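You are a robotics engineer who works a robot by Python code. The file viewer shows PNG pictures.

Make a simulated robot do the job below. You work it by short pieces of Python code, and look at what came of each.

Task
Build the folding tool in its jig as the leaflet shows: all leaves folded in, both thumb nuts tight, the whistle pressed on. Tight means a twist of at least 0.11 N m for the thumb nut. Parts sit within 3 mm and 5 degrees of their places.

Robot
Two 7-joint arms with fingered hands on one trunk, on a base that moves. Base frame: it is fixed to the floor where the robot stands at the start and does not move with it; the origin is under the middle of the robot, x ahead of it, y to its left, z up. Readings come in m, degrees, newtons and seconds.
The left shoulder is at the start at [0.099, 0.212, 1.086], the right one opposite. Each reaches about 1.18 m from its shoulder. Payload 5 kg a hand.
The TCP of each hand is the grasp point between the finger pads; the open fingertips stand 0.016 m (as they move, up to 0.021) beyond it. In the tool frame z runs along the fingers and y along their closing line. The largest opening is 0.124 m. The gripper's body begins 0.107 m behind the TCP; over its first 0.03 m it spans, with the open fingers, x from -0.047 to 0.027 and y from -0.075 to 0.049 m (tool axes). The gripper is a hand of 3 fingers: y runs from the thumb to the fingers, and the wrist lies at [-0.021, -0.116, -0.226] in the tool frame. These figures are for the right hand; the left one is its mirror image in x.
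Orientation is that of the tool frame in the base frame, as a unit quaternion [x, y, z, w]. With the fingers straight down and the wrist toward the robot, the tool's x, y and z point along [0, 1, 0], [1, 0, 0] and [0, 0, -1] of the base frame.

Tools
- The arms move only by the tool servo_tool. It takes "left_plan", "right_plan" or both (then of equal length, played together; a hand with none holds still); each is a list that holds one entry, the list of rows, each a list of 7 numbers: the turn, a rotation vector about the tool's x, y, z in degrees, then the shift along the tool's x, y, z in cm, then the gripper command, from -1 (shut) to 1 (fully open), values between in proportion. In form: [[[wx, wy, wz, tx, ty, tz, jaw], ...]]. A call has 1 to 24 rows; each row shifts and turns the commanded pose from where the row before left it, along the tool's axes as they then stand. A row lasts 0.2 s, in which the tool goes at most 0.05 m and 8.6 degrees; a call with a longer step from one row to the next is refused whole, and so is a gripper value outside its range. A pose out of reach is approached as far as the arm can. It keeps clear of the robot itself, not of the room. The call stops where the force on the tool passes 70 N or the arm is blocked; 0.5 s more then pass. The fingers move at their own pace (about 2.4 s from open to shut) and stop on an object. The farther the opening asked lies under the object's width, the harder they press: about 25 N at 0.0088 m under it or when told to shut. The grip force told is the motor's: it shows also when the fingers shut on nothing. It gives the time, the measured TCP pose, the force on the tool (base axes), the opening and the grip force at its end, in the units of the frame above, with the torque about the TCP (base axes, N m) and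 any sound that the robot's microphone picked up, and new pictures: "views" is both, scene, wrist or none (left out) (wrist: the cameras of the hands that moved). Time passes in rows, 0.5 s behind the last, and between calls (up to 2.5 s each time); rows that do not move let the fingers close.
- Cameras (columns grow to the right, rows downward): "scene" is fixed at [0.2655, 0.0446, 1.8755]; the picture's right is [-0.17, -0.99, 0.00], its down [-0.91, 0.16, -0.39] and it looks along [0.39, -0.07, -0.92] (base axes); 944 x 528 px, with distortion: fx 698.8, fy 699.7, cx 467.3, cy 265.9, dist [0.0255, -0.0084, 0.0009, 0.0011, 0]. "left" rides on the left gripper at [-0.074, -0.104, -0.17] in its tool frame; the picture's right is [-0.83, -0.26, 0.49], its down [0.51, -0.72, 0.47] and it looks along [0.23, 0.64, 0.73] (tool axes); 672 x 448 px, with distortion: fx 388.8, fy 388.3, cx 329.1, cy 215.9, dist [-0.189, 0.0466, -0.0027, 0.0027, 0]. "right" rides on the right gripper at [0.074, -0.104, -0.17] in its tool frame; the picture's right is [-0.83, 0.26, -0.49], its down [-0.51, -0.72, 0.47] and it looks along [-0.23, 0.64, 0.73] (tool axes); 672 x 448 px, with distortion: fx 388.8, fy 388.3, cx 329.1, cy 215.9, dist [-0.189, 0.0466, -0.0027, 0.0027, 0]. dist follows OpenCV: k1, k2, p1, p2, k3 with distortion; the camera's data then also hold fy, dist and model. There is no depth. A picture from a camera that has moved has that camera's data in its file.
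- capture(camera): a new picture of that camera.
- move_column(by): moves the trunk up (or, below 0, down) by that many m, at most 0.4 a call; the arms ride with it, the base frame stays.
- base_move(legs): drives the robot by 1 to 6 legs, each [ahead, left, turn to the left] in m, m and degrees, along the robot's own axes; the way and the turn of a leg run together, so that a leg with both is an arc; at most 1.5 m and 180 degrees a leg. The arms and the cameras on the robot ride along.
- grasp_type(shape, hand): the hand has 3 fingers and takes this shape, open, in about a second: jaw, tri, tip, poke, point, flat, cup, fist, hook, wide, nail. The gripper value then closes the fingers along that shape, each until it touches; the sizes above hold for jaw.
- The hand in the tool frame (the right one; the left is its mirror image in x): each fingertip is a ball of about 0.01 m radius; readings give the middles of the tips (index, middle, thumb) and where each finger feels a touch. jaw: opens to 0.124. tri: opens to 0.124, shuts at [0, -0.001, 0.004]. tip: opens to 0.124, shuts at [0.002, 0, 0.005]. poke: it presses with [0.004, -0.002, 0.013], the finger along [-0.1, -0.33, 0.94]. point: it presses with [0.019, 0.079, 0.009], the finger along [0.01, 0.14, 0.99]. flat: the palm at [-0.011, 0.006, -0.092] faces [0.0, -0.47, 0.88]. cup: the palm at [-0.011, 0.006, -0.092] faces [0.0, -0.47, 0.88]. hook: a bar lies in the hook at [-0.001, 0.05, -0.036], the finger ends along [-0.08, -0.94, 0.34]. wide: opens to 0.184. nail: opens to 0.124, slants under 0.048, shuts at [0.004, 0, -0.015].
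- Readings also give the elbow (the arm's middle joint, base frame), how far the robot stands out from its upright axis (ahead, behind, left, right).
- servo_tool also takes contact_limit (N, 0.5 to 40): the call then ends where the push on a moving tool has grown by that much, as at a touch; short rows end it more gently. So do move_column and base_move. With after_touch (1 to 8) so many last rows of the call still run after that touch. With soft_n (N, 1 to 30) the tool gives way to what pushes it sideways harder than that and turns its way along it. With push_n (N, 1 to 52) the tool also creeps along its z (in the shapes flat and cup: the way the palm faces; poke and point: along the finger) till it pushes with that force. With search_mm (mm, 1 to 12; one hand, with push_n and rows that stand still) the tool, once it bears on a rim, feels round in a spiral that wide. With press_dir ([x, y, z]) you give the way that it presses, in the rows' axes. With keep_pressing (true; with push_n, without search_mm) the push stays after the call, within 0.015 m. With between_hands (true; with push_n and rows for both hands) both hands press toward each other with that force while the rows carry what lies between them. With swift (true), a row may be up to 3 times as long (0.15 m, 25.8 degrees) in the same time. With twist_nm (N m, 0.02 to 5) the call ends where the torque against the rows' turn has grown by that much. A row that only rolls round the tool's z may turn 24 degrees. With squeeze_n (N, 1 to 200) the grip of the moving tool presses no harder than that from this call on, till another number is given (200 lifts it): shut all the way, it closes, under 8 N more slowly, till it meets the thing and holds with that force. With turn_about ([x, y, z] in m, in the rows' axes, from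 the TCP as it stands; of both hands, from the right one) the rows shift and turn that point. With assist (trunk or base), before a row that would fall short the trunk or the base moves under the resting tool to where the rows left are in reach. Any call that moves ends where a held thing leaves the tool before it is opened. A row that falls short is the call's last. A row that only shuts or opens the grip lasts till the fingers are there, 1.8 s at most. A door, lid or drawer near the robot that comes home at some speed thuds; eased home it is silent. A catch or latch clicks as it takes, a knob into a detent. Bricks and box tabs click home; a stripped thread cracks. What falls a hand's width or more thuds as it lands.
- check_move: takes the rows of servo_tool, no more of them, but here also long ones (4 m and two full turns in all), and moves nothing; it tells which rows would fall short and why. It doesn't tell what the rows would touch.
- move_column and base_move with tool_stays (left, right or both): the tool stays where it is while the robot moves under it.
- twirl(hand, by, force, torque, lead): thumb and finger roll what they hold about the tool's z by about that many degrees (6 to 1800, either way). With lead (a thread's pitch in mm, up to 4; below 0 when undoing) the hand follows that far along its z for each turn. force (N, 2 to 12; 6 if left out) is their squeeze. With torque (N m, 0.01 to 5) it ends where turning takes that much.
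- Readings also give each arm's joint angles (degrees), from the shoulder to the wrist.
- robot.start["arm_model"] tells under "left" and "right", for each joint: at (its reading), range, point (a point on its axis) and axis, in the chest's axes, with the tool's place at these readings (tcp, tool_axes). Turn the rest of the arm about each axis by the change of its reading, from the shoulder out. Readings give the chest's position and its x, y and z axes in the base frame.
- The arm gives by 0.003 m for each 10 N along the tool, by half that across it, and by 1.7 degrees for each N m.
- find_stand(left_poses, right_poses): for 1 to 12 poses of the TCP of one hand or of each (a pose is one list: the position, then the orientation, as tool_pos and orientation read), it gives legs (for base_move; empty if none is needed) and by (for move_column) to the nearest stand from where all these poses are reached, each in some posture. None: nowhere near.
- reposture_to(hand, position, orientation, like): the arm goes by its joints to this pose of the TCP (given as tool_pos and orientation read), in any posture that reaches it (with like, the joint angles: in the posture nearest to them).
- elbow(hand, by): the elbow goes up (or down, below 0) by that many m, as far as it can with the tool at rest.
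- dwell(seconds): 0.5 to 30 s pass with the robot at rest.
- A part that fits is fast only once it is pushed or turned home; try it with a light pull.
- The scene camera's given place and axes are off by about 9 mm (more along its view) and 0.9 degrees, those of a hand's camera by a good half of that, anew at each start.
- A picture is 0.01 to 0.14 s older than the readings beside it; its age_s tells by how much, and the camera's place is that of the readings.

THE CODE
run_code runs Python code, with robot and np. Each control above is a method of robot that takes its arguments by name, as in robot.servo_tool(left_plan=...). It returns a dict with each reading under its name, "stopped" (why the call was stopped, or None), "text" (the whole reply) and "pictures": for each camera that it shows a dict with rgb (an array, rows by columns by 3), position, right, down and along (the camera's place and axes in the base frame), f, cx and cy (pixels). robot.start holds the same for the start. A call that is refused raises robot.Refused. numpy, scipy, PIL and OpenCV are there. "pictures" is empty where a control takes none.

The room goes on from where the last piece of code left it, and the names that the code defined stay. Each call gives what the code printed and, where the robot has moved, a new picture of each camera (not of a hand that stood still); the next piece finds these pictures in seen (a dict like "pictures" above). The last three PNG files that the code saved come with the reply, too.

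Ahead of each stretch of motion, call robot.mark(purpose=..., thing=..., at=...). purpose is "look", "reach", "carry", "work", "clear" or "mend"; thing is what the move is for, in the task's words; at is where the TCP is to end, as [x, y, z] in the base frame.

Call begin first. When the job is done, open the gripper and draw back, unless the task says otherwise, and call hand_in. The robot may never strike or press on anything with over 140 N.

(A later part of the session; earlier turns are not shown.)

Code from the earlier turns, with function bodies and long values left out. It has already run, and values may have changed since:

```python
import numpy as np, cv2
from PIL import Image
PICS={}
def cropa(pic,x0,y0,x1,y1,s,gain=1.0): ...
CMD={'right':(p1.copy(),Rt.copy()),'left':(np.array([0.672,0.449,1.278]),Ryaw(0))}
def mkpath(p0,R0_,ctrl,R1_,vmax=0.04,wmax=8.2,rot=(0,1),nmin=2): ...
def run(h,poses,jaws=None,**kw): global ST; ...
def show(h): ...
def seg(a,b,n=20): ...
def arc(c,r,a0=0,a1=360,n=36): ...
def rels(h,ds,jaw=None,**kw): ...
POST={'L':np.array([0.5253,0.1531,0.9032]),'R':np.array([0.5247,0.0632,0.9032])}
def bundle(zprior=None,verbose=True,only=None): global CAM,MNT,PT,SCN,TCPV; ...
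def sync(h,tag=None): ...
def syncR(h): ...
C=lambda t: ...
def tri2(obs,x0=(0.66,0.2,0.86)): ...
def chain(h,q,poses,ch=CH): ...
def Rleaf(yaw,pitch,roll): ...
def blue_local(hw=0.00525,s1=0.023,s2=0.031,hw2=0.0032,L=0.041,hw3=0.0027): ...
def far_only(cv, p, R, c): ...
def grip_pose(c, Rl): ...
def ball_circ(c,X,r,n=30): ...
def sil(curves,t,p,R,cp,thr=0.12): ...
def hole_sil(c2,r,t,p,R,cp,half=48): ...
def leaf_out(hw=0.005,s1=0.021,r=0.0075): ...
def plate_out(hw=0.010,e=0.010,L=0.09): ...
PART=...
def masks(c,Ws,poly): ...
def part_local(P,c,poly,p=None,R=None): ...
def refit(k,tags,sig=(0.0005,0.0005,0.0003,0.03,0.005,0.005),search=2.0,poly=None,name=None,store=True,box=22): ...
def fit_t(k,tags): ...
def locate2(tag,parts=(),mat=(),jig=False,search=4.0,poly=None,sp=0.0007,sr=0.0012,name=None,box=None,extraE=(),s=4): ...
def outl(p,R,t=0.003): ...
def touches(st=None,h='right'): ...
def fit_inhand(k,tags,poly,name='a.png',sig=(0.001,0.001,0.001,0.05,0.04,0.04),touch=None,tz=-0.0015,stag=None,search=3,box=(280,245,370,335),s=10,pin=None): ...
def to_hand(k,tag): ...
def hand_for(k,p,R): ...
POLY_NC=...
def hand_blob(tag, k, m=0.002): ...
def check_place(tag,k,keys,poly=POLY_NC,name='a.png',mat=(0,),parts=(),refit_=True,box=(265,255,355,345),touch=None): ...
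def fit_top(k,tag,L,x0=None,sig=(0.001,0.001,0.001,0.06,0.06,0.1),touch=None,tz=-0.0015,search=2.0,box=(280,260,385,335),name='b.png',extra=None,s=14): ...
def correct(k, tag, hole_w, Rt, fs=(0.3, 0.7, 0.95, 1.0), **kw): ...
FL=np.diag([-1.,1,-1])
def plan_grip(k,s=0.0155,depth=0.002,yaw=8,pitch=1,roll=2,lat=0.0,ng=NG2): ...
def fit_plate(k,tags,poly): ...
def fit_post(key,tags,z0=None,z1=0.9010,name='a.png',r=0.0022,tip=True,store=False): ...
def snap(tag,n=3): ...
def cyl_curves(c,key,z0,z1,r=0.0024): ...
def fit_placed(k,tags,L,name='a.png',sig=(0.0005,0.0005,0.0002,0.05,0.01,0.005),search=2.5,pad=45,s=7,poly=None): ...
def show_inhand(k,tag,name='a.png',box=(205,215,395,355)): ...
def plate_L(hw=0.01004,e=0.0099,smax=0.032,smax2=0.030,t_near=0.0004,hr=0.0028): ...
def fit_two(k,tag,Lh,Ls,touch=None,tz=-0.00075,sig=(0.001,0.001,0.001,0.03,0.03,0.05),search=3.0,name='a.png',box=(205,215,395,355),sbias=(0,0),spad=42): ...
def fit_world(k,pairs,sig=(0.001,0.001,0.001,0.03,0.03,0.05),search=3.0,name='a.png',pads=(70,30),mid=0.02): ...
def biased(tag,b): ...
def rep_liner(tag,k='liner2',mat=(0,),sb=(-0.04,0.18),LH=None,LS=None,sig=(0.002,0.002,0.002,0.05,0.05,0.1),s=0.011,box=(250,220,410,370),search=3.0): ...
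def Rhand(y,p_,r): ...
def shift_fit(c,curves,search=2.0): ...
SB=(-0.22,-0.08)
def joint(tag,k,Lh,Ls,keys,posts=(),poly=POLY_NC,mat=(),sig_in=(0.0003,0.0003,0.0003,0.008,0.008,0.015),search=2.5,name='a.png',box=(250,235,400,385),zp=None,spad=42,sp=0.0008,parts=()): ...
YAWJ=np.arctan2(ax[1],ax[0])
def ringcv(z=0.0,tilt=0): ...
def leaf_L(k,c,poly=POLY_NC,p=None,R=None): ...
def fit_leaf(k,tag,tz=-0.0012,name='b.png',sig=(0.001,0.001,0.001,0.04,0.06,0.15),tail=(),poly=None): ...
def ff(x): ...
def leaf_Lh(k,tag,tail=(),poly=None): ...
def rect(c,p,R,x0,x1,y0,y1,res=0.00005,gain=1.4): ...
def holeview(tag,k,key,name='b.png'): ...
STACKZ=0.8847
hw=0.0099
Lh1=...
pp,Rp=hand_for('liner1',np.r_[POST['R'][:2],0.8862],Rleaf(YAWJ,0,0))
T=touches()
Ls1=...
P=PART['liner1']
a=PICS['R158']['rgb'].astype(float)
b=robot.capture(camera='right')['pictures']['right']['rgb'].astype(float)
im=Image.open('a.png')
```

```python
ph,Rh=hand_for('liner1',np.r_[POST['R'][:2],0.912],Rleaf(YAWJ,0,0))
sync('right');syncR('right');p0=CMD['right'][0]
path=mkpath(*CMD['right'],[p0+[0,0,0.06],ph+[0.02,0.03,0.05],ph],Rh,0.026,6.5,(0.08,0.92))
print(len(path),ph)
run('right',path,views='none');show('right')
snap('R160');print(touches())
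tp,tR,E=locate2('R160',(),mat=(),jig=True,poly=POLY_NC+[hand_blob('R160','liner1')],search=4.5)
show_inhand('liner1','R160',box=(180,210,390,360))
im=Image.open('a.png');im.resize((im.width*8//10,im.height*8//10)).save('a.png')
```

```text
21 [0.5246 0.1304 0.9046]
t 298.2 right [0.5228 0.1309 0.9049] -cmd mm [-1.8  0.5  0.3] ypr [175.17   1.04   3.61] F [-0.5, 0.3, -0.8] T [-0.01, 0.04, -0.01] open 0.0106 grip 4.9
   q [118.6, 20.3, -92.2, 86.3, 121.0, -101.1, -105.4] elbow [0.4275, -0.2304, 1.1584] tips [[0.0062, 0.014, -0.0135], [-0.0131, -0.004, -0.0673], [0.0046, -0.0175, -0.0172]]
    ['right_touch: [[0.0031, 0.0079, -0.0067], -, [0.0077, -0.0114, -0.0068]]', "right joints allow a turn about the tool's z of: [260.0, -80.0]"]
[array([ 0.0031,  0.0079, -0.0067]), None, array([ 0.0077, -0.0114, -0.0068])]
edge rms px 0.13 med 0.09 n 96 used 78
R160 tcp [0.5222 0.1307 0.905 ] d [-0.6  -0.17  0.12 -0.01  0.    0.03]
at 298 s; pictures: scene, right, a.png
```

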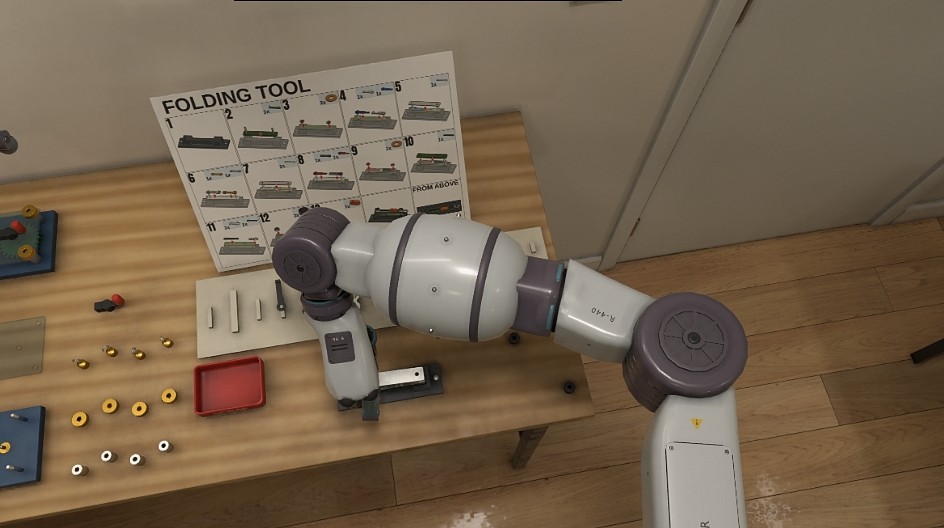

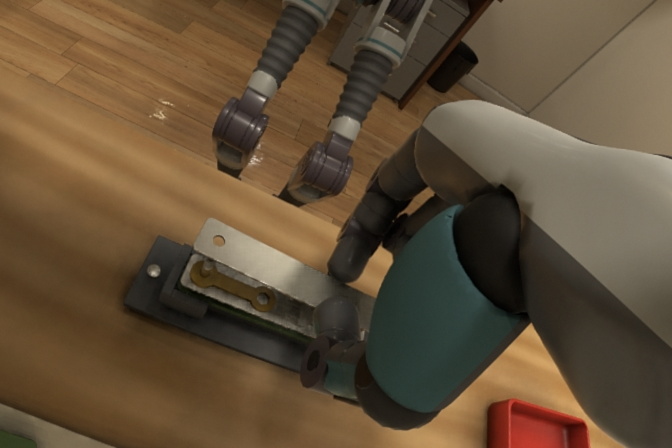

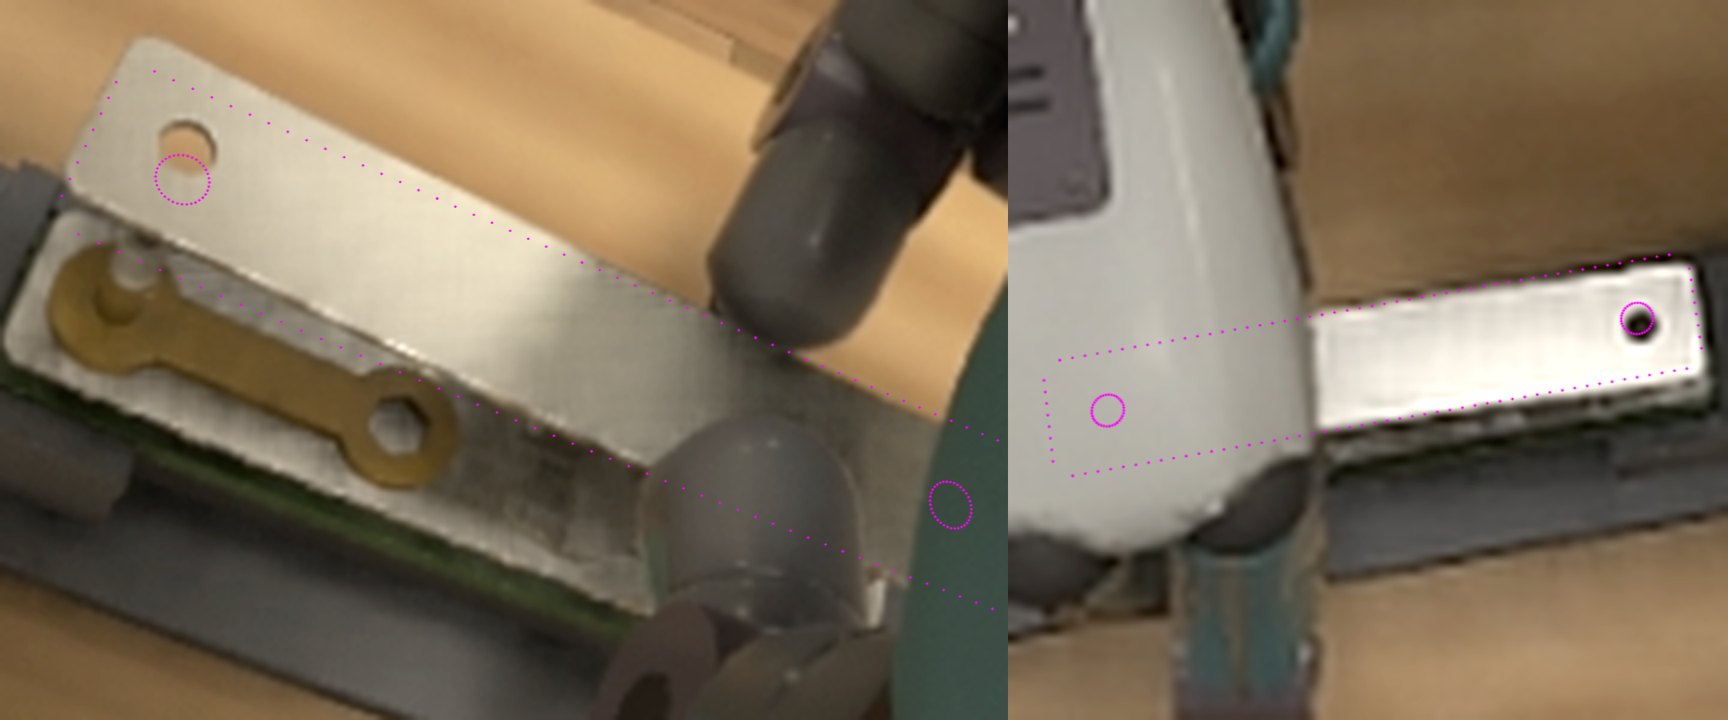

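```python
hw=0.0099
Lh1=[seg([-0.006,-hw,0],[0.052,-hw,0],26),seg([0.056,hw,0],[-0.006,hw,0],30),seg([0.082,hw,0],[0.070,hw,0],7),seg([-0.01,0.006,0],[-0.01,-0.006,0],8),arc([0,0,0],0.0027,0,360,14)]
Ls1=[seg([-0.006,-hw,0],[0.051,-hw,0],20),seg([0.051,hw,0],[-0.006,hw,0],20),seg([-0.01,0.006,0],[-0.01,-0.006,0],6),arc([0,0,0],0.0027,0,360,10)]
def small(name,f=0.8):
    im=Image.open(name)
    if im.width>1900: f=1900/im.width;im.resize((int(im.width*f),int(im.height*f)),Image.LANCZOS).save(name)
P=PART['liner1'];P['tp']=P['tp']+[0,0.002,-0.0012];P['tR']=FL@Rleaf(*np.radians([3,2.3,1]))
fit_two('liner1','R160',Lh1,Ls1,sig=(0.002,0.002,0.002,0.05,0.1,0.1),box=(180,200,400,350),search=4,sbias=SB,name=None)
d=joint('R160','liner1',Lh1,Ls1,'RL',box=(180,205,390,355),sig_in=(0.001,0.001,0.001,0.02,0.02,0.03));small('a.png')
print('edges',[np.round((P['tp']+P['tR']@[0.064,l,0])*1000,1) for l in (0.01,-0.01)])
```

```text
edge rms px 0.21 med 0.13 n 141 used 139
liner1 hole in tool [ 0.0681 -0.0049 -0.0056] ypr [ 2.37 -2.39  0.58]
edge rms px 0.13 med 0.09 n 96 used 78
R160 tcp [0.5222 0.1307 0.905 ] d [-0.6  -0.17  0.12 -0.01  0.    0.03]
edge rms px 0.18 med 0.10 n 237 used 215
tcp [0.5222 0.1307 0.905 ] -read [-0.62 -0.24  0.12] in hand [ 0.068  -0.0049 -0.0056] [ 2.4  -2.35  0.59]
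part [0.5212 0.0629 0.915 ] [87.57  1.27 -0.3 ]
R post - hole bottom mm [  4.6    0.24 -11.09]
L post - hole bottom mm [ 0.88  0.31 -9.09]
edges [array([ 4.6,  7.8, -8.4]), array([  3.7, -12.2,  -8.2])]
at 298 s; pictures: a.png
```

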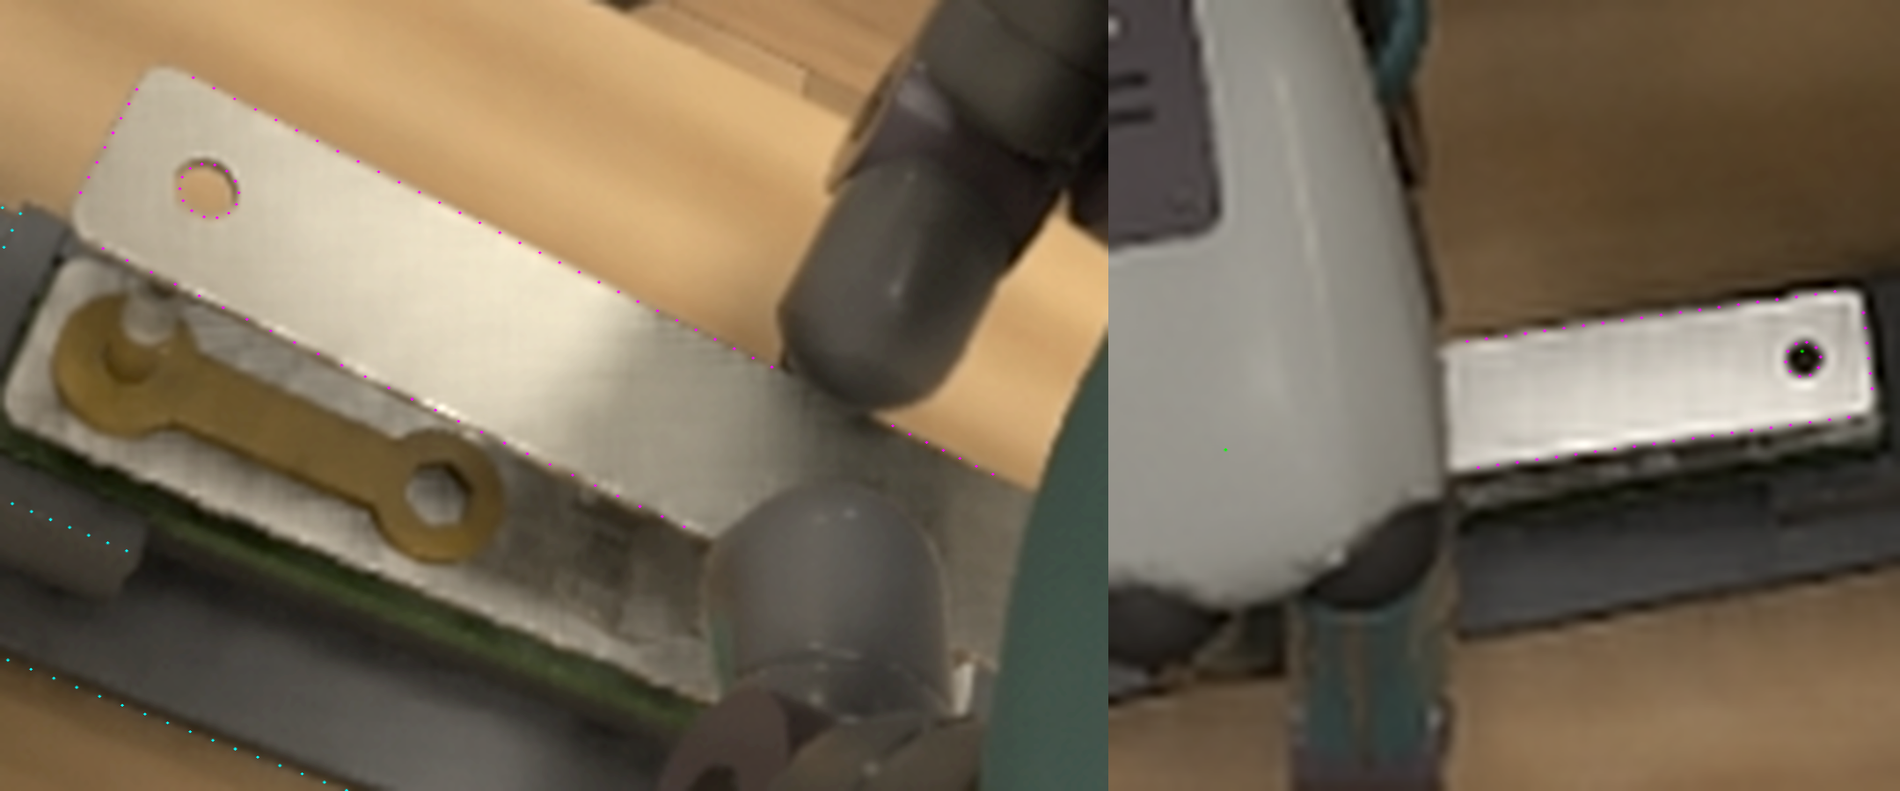

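```python
tgt=np.r_[POST['R'][:2]-[0.0004,0],0.9024+0.0015+0.0025]
correct('liner1','R160',tgt,Rleaf(YAWJ,0,0),fs=(0.15,0.45,0.75,0.95,1.0),contact_limit=2,views='none');show('right')
snap('R161')
d=joint('R161','liner1',Lh1,Ls1,'RL',box=(180,205,390,355),sig_in=(0.0007,0.0007,0.0007,0.015,0.015,0.02));small('a.png')
```

```text
t 299.3 right [0.5268 0.13   0.8996] -cmd mm [ 3.3 -1.1  1.7] ypr [177.5    0.78   2.5 ] F [-0.6, -0.2, 0.4] T [0.0, 0.0, 0.02] open 0.0106 grip 4.5
   q [117.9, 20.2, -92.0, 85.7, 120.3, -101.7, -108.3] elbow [0.4251, -0.2332, 1.1562] tips [[0.0062, 0.014, -0.0135], [-0.0131, -0.004, -0.0673], [0.0046, -0.0175, -0.0172]]
    ['right_touch: [[0.0028, 0.008, -0.0072], -, [0.0074, -0.0114, -0.006]]', "right joints allow a turn about the tool's z of: [260.0, -70.0]"]
edge rms px 0.13 med 0.08 n 95 used 84
R161 tcp [0.5255 0.1306 0.8995] d [-1.26  0.62 -0.14  0.01  0.    0.02]
edge rms px 0.19 med 0.11 n 236 used 226
tcp [0.5254 0.1306 0.899 ] -read [-1.44  0.58 -0.61] in hand [ 0.0682 -0.0045 -0.005 ] [ 2.24 -2.53  1.37]
part [0.5268 0.0625 0.907 ] [89.76 -0.    0.67]
R post - hole bottom mm [-0.99  0.62 -3.09]
L post - hole bottom mm [-1.27  0.59 -3.1 ]
at 299 s; pictures: scene, right, a.png
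```

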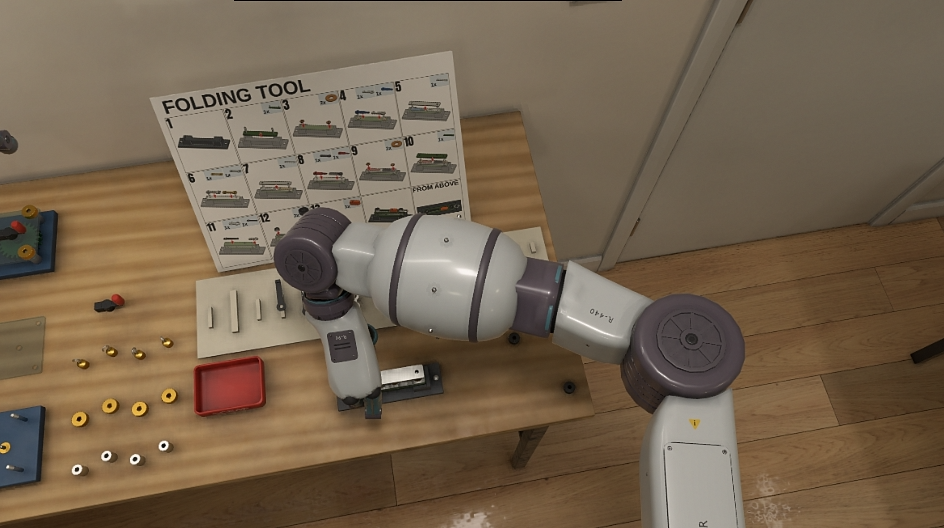

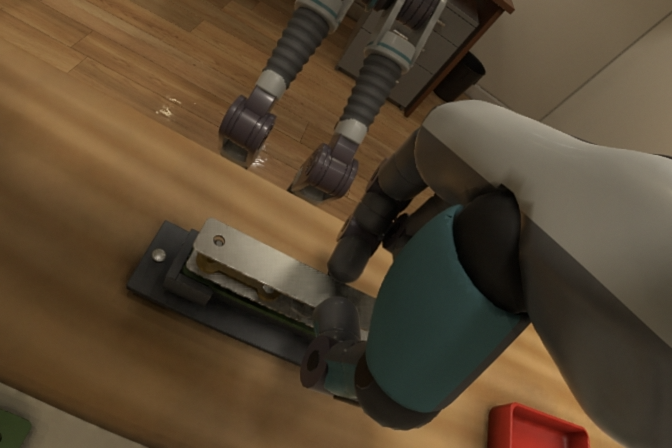

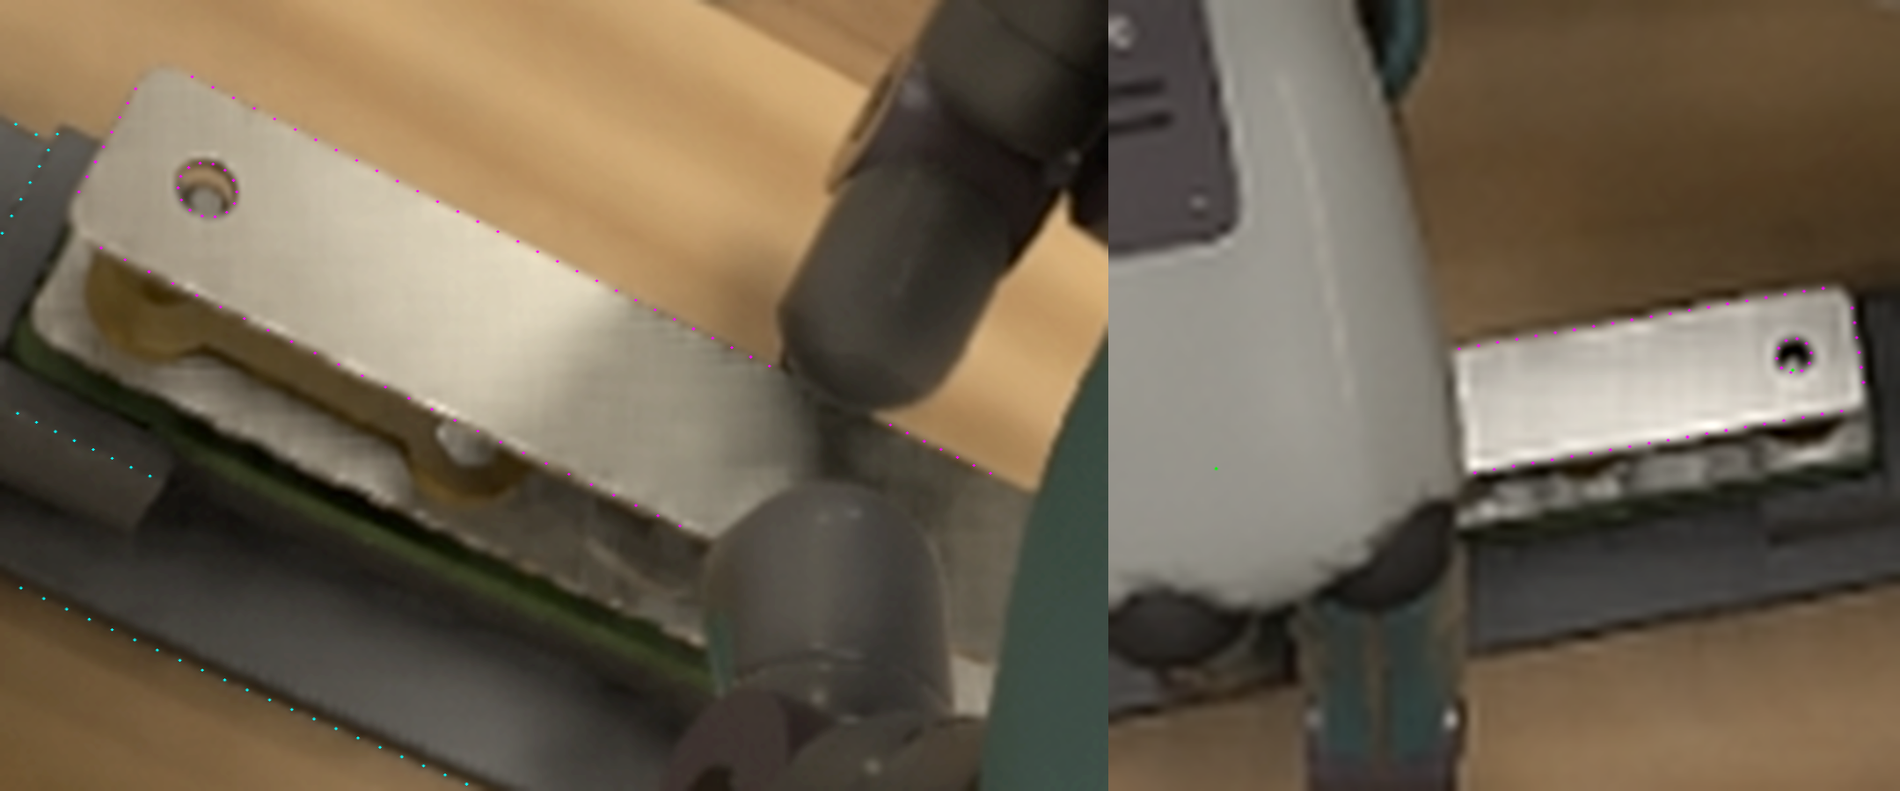

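```python
holeview('R161','liner1','R','c.png')
tgt=np.r_[POST['R'][:2]+[0.0001,-0.00005],0.9024+0.0015+0.0012]
correct('liner1','R161',tgt,Rleaf(YAWJ,0,0),fs=(0.4,0.8,1.0),contact_limit=2,views='none');show('right')
snap('R162')
d=joint('R162','liner1',Lh1,Ls1,'RL',box=(180,205,390,355),sig_in=(0.0005,0.0005,0.0005,0.015,0.01,0.02));small('a.png')
holeview('R162','liner1','R')
```

```text
t 300.1 right [0.5251 0.1317 0.8963] -cmd mm [ 0.8  0.6 -0.8] ypr [177.68   1.43   2.32] F [-0.7, 0.1, 0.1] T [-0.01, 0.02, -0.02] open 0.0106 grip 5.5
   q [117.8, 20.2, -92.0, 86.2, 119.7, -101.3, -108.4] elbow [0.4238, -0.2296, 1.1499] tips [[0.0062, 0.014, -0.0135], [-0.0131, -0.004, -0.0673], [0.0046, -0.0175, -0.0172]]
    ['right_touch: [[0.0034, 0.0079, -0.0074], -, [0.0063, -0.0113, -0.0069]]', "right joints allow a turn about the tool's z of: [260.0, -70.0]"]
edge rms px 0.13 med 0.08 n 96 used 81
R162 tcp [0.5245 0.1319 0.8964] d [-0.58  0.22  0.11  0.    0.01  0.05]
edge rms px 0.18 med 0.12 n 237 used 221
tcp [0.5246 0.132  0.8968] -read [-0.47  0.3   0.49] in hand [ 0.0683 -0.0046 -0.0052] [ 2.23 -2.41  1.57]
part [0.5264 0.0638 0.9049] [90.01 -0.03  0.24]
R post - hole bottom mm [-0.56 -0.69 -0.96]
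L post - hole bottom mm [-0.45 -0.72 -1.01]
at 300 s; pictures: scene, c.png, a.png, b.png
```

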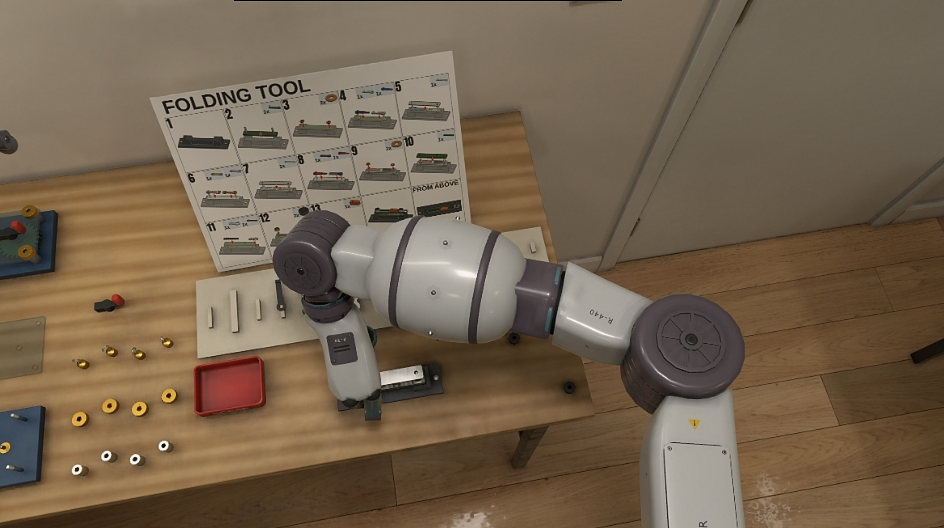

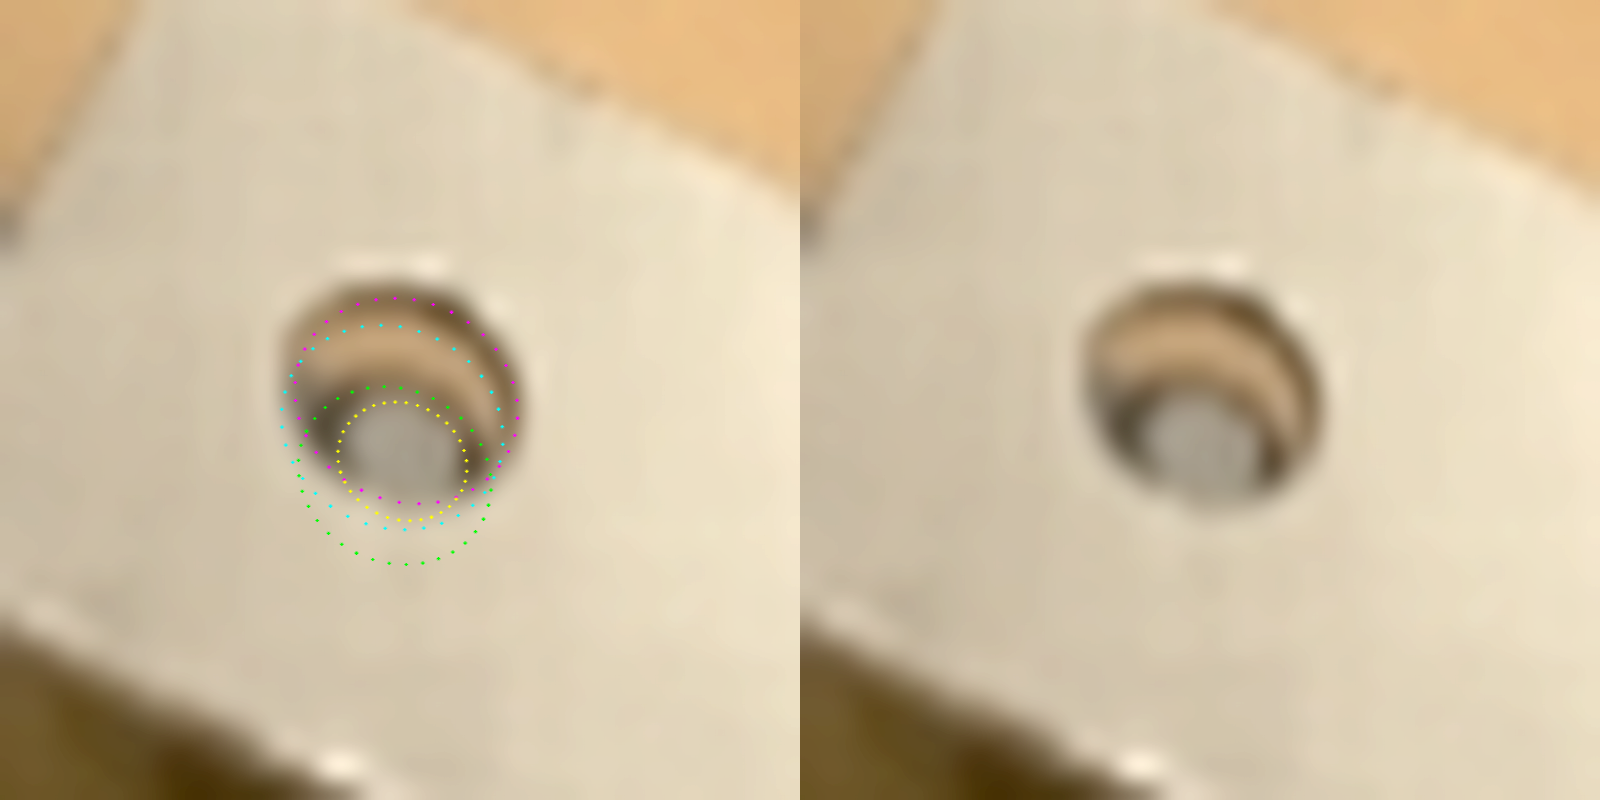

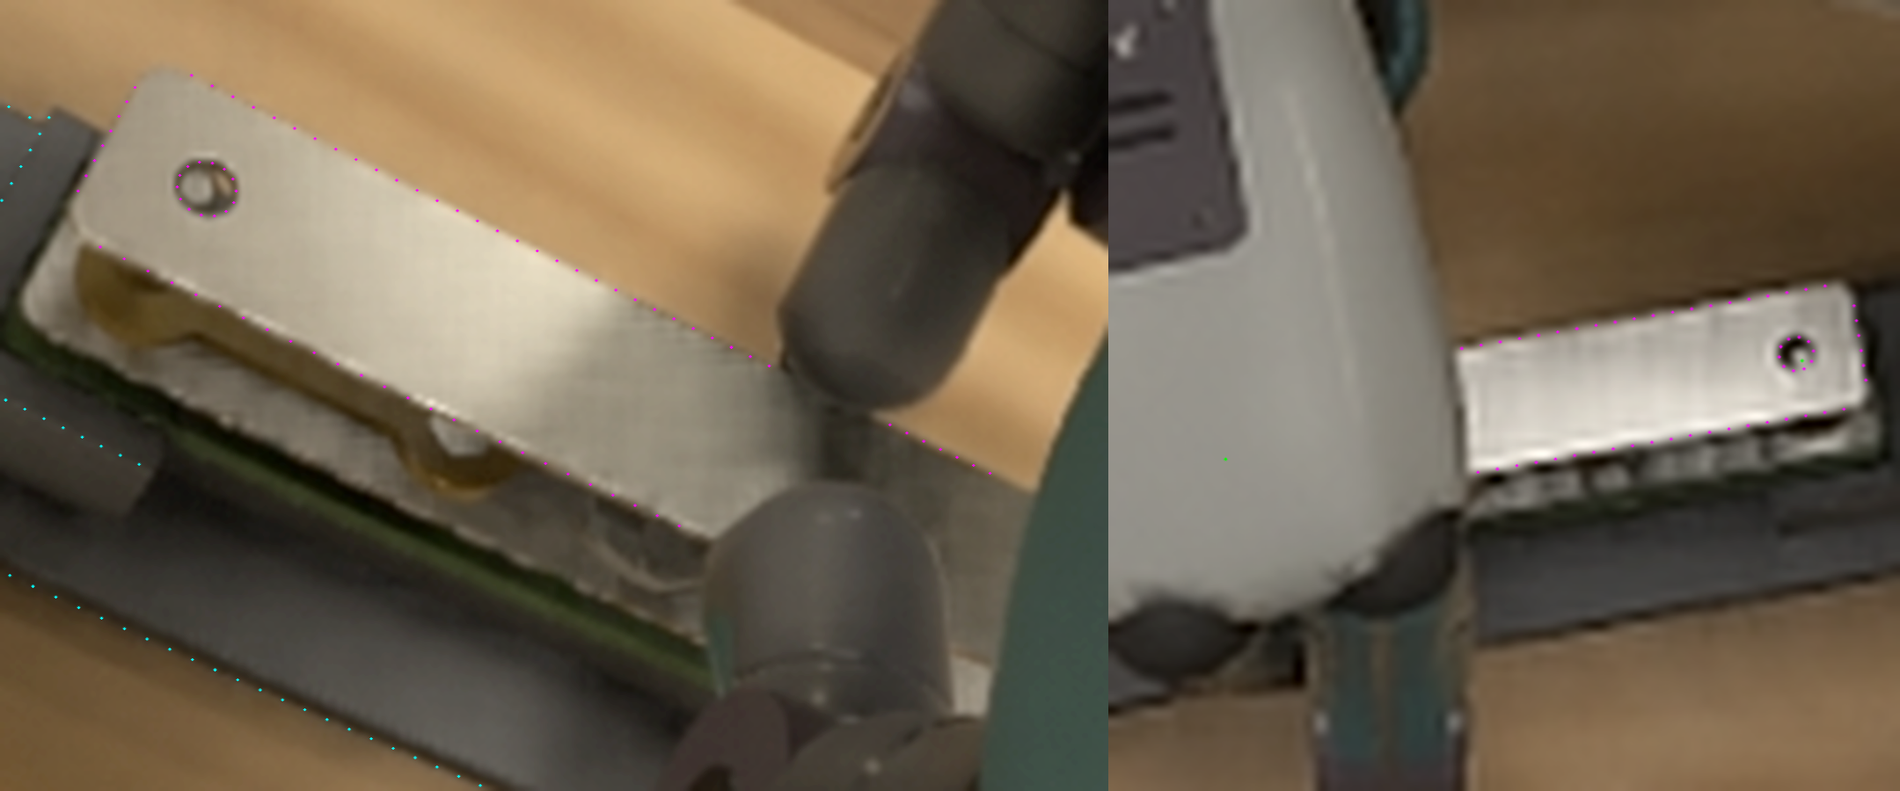

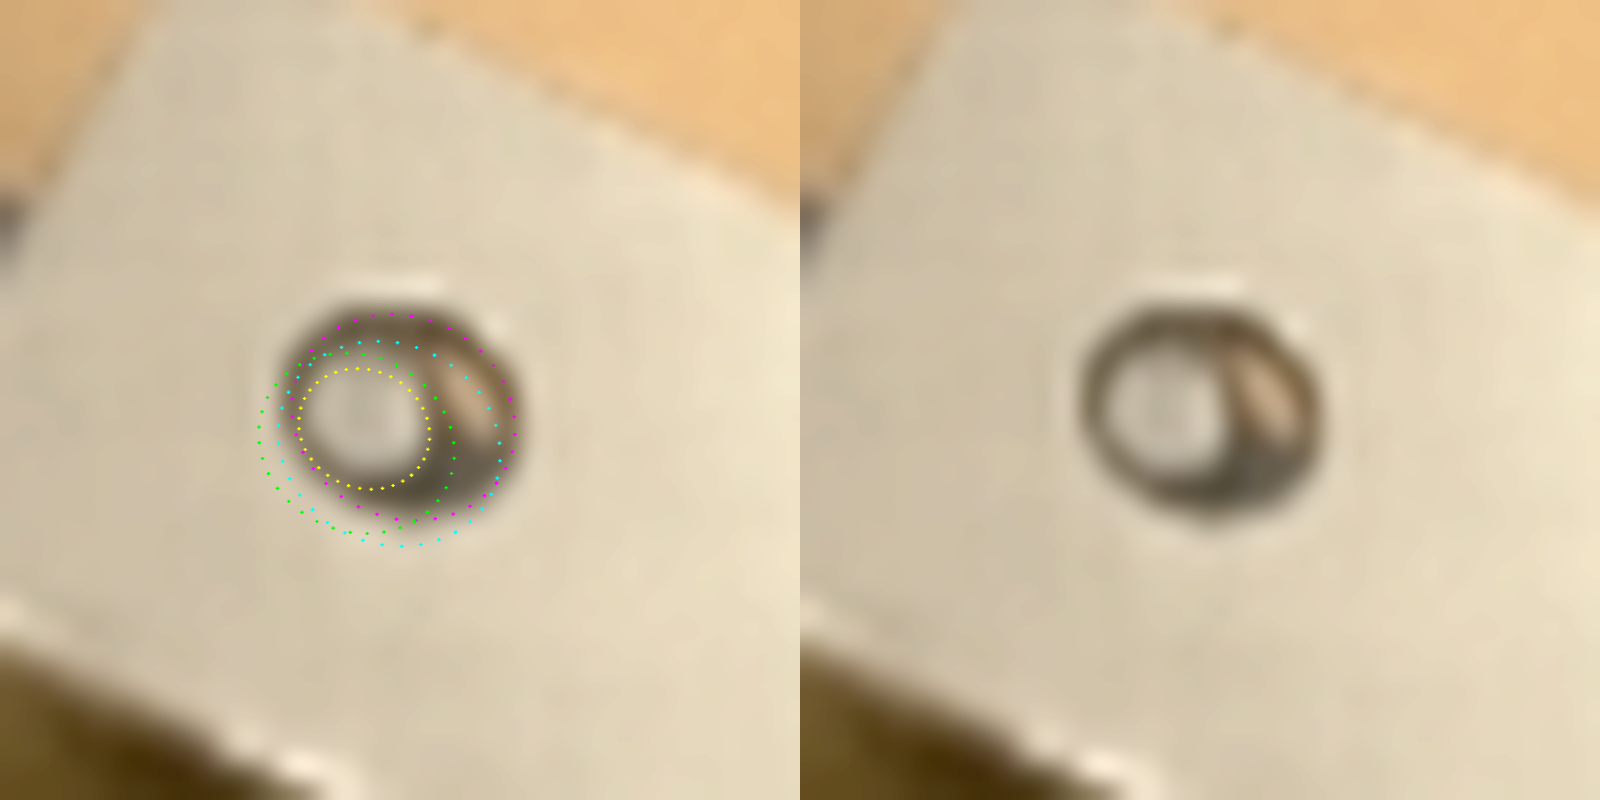

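```python
sync('right');syncR('right')
dx,dy=-0.0006,-0.0006
rels('right',[(dx*0.7,dy*0.7,-0.0002),(dx,dy,-0.0008),(dx,dy,-0.0018),(dx,dy,-0.003),(dx,dy,-0.0042),(dx,dy,-0.0055)],contact_limit=2,views='none');show('right')
snap('R163')
Lh1n=Lh1[:-1];Ls1n=Ls1[:-1]
d=joint('R163','liner1',Lh1n,Ls1n,'RL',box=(180,205,390,355),sig_in=(0.001,0.001,0.001,0.02,0.03,0.03),search=4);small('a.png')
holeview('R163','liner1','R')
```

```text
t 301.8 right [0.5232 0.1299 0.8923] -cmd mm [-1.3 -1.2  1.5] ypr [177.68   1.43   2.32] F [0.2, 0.2, 0.2] T [-0.03, 0.0, 0.0] open 0.0105 grip 5.8
   q [117.4, 20.3, -92.0, 86.6, 119.3, -101.0, -108.2] elbow [0.4255, -0.2339, 1.1507] tips [[0.0062, 0.014, -0.0135], [-0.0131, -0.004, -0.0673], [0.0046, -0.0175, -0.0172]]
    ['right_touch: [[0.0032, 0.0073, -0.0069], -, [0.0077, -0.0114, -0.0074]]', "right joints allow a turn about the tool's z of: [260.0, -80.0]"]
edge rms px 0.13 med 0.11 n 94 used 74
R163 tcp [0.5224 0.1315 0.8917] d [-0.79  1.64 -0.57  0.03 -0.01  0.05]
edge rms px 0.16 med 0.11 n 211 used 191
tcp [0.5224 0.1316 0.8918] -read [-0.8   1.65 -0.51] in hand [ 0.0683 -0.0046 -0.0052] [ 2.18 -2.46  1.97]
part [0.5241 0.0634 0.8998] [89.93 -0.11  0.61]
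R post - hole bottom mm [ 1.71 -0.24  4.1 ]
L post - hole bottom mm [ 1.7  -0.27  3.92]
at 302 s; pictures: scene, right, a.png, b.png
```

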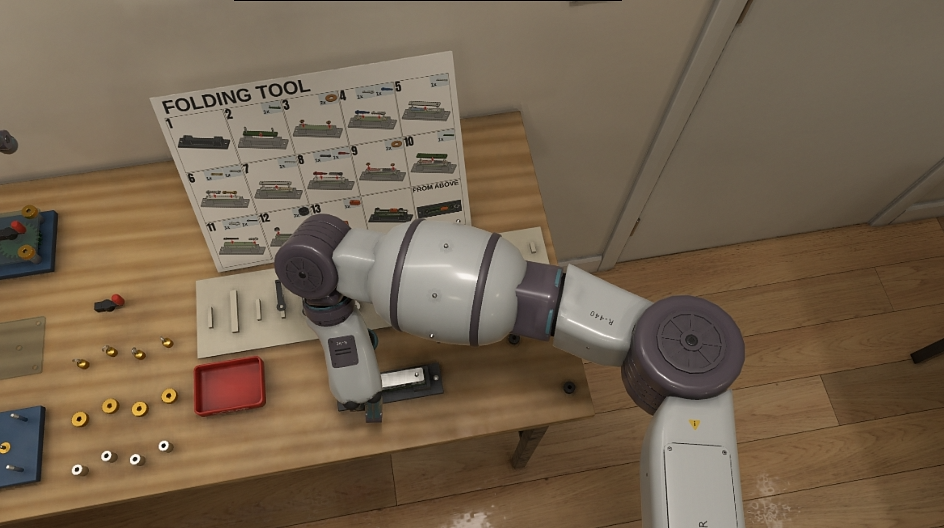

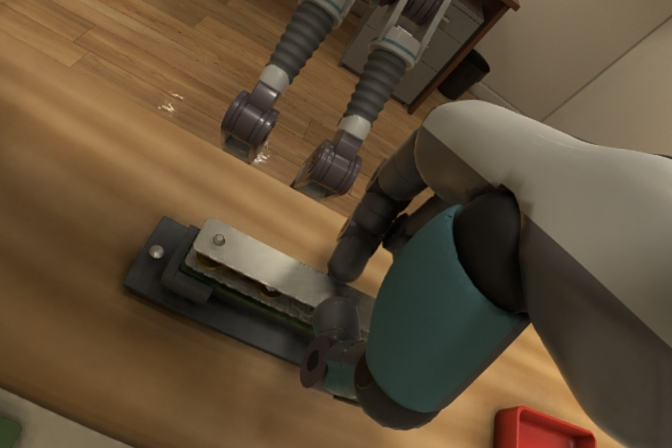

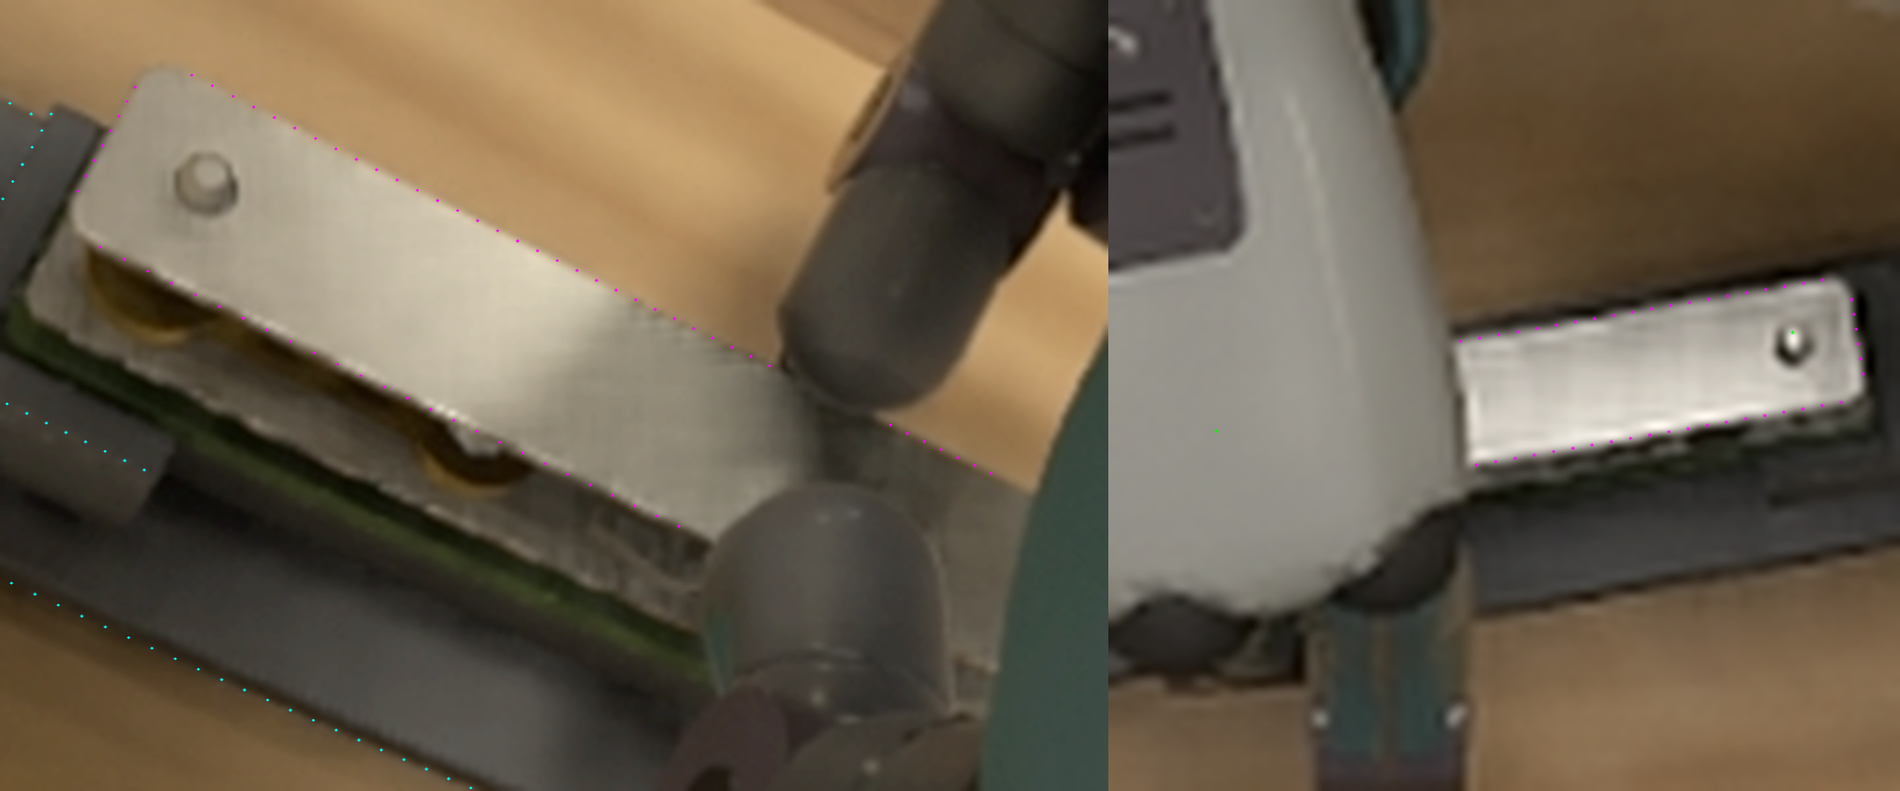

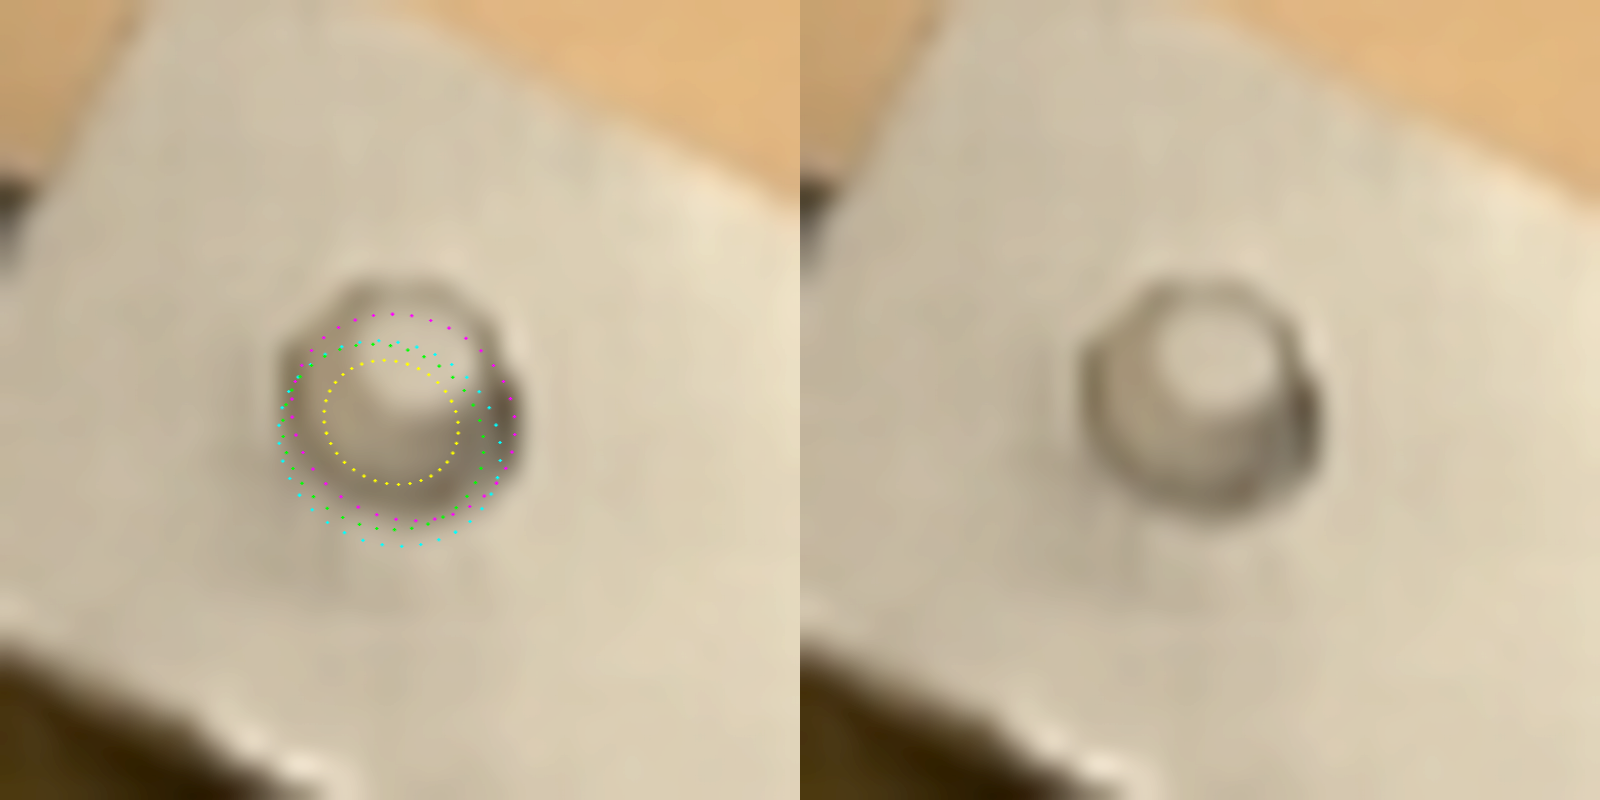

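```python
tgt=np.r_[POST['R'][:2]-[0.0002,0],STACKZ+0.0015+0.002]
P=PART['liner1'];tp,tR=TCPV['R163'];h0=tp+tR@P['tp'];dd=tgt-h0;print(dd)
sync('right');syncR('right')
offs=[(dd[0]*min(1,f*3),dd[1]*min(1,f*3),dd[2]*f) for f in (0.08,0.2,0.35,0.5,0.65,0.8,0.92,1.0)]
rels('right',offs,contact_limit=2.5,views='none');show('right')
snap('R164')
d=joint('R164','liner1',Lh1n,Ls1n,'RL',box=(180,205,390,355),sig_in=(0.001,0.001,0.001,0.02,0.03,0.03),search=3);small('a.png')
```

```text
[ 0.0015 -0.0002 -0.0116]
!! stopped in row 5 (right hand): the force on the tool changed by as much as was asked; the commanded pose now lies on the row's line, as far along as the tool got []
t 303.2 right [0.5238 0.1301 0.8872] -cmd mm [-0.9  0.4  6.5] ypr [177.68   1.43   2.32] F [0.4, 0.3, -0.6] T [0.0, -0.02, 0.0] open 0.0106 grip 4.7
   q [117.5, 20.2, -92.7, 86.2, 119.4, -100.5, -108.9] elbow [0.425, -0.2313, 1.1497] tips [[0.0062, 0.014, -0.0135], [-0.0131, -0.004, -0.0673], [0.0046, -0.0175, -0.0172]]
    ['right_touch: [[0.0033, 0.0084, -0.0067], -, [0.0061, -0.0112, -0.0063]]', "right joints allow a turn about the tool's z of: [260.0, -70.0]", "stopped in row 5 (right hand): the force on the tool changed by as much as was asked; the commanded pose now lies on the row's line, as far along as the tool got"]
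edge rms px 0.14 med 0.11 n 94 used 74
R164 tcp [0.5241 0.1312 0.887 ] d [ 0.34  1.1  -0.21  0.   -0.01  0.05]
edge rms px 0.14 med 0.10 n 211 used 189
tcp [0.5242 0.1313 0.8873] -read [0.41 1.15 0.05] in hand [ 0.0684 -0.0045 -0.0057] [ 2.13 -2.16  2.08]
part [0.5259 0.063  0.8958] [89.88  0.21  0.73]
R post - hole bottom mm [-0.04  0.12  8.12]
L post - hole bottom mm [-0.13  0.09  8.45]
at 303 s; pictures: scene, right, a.png
```

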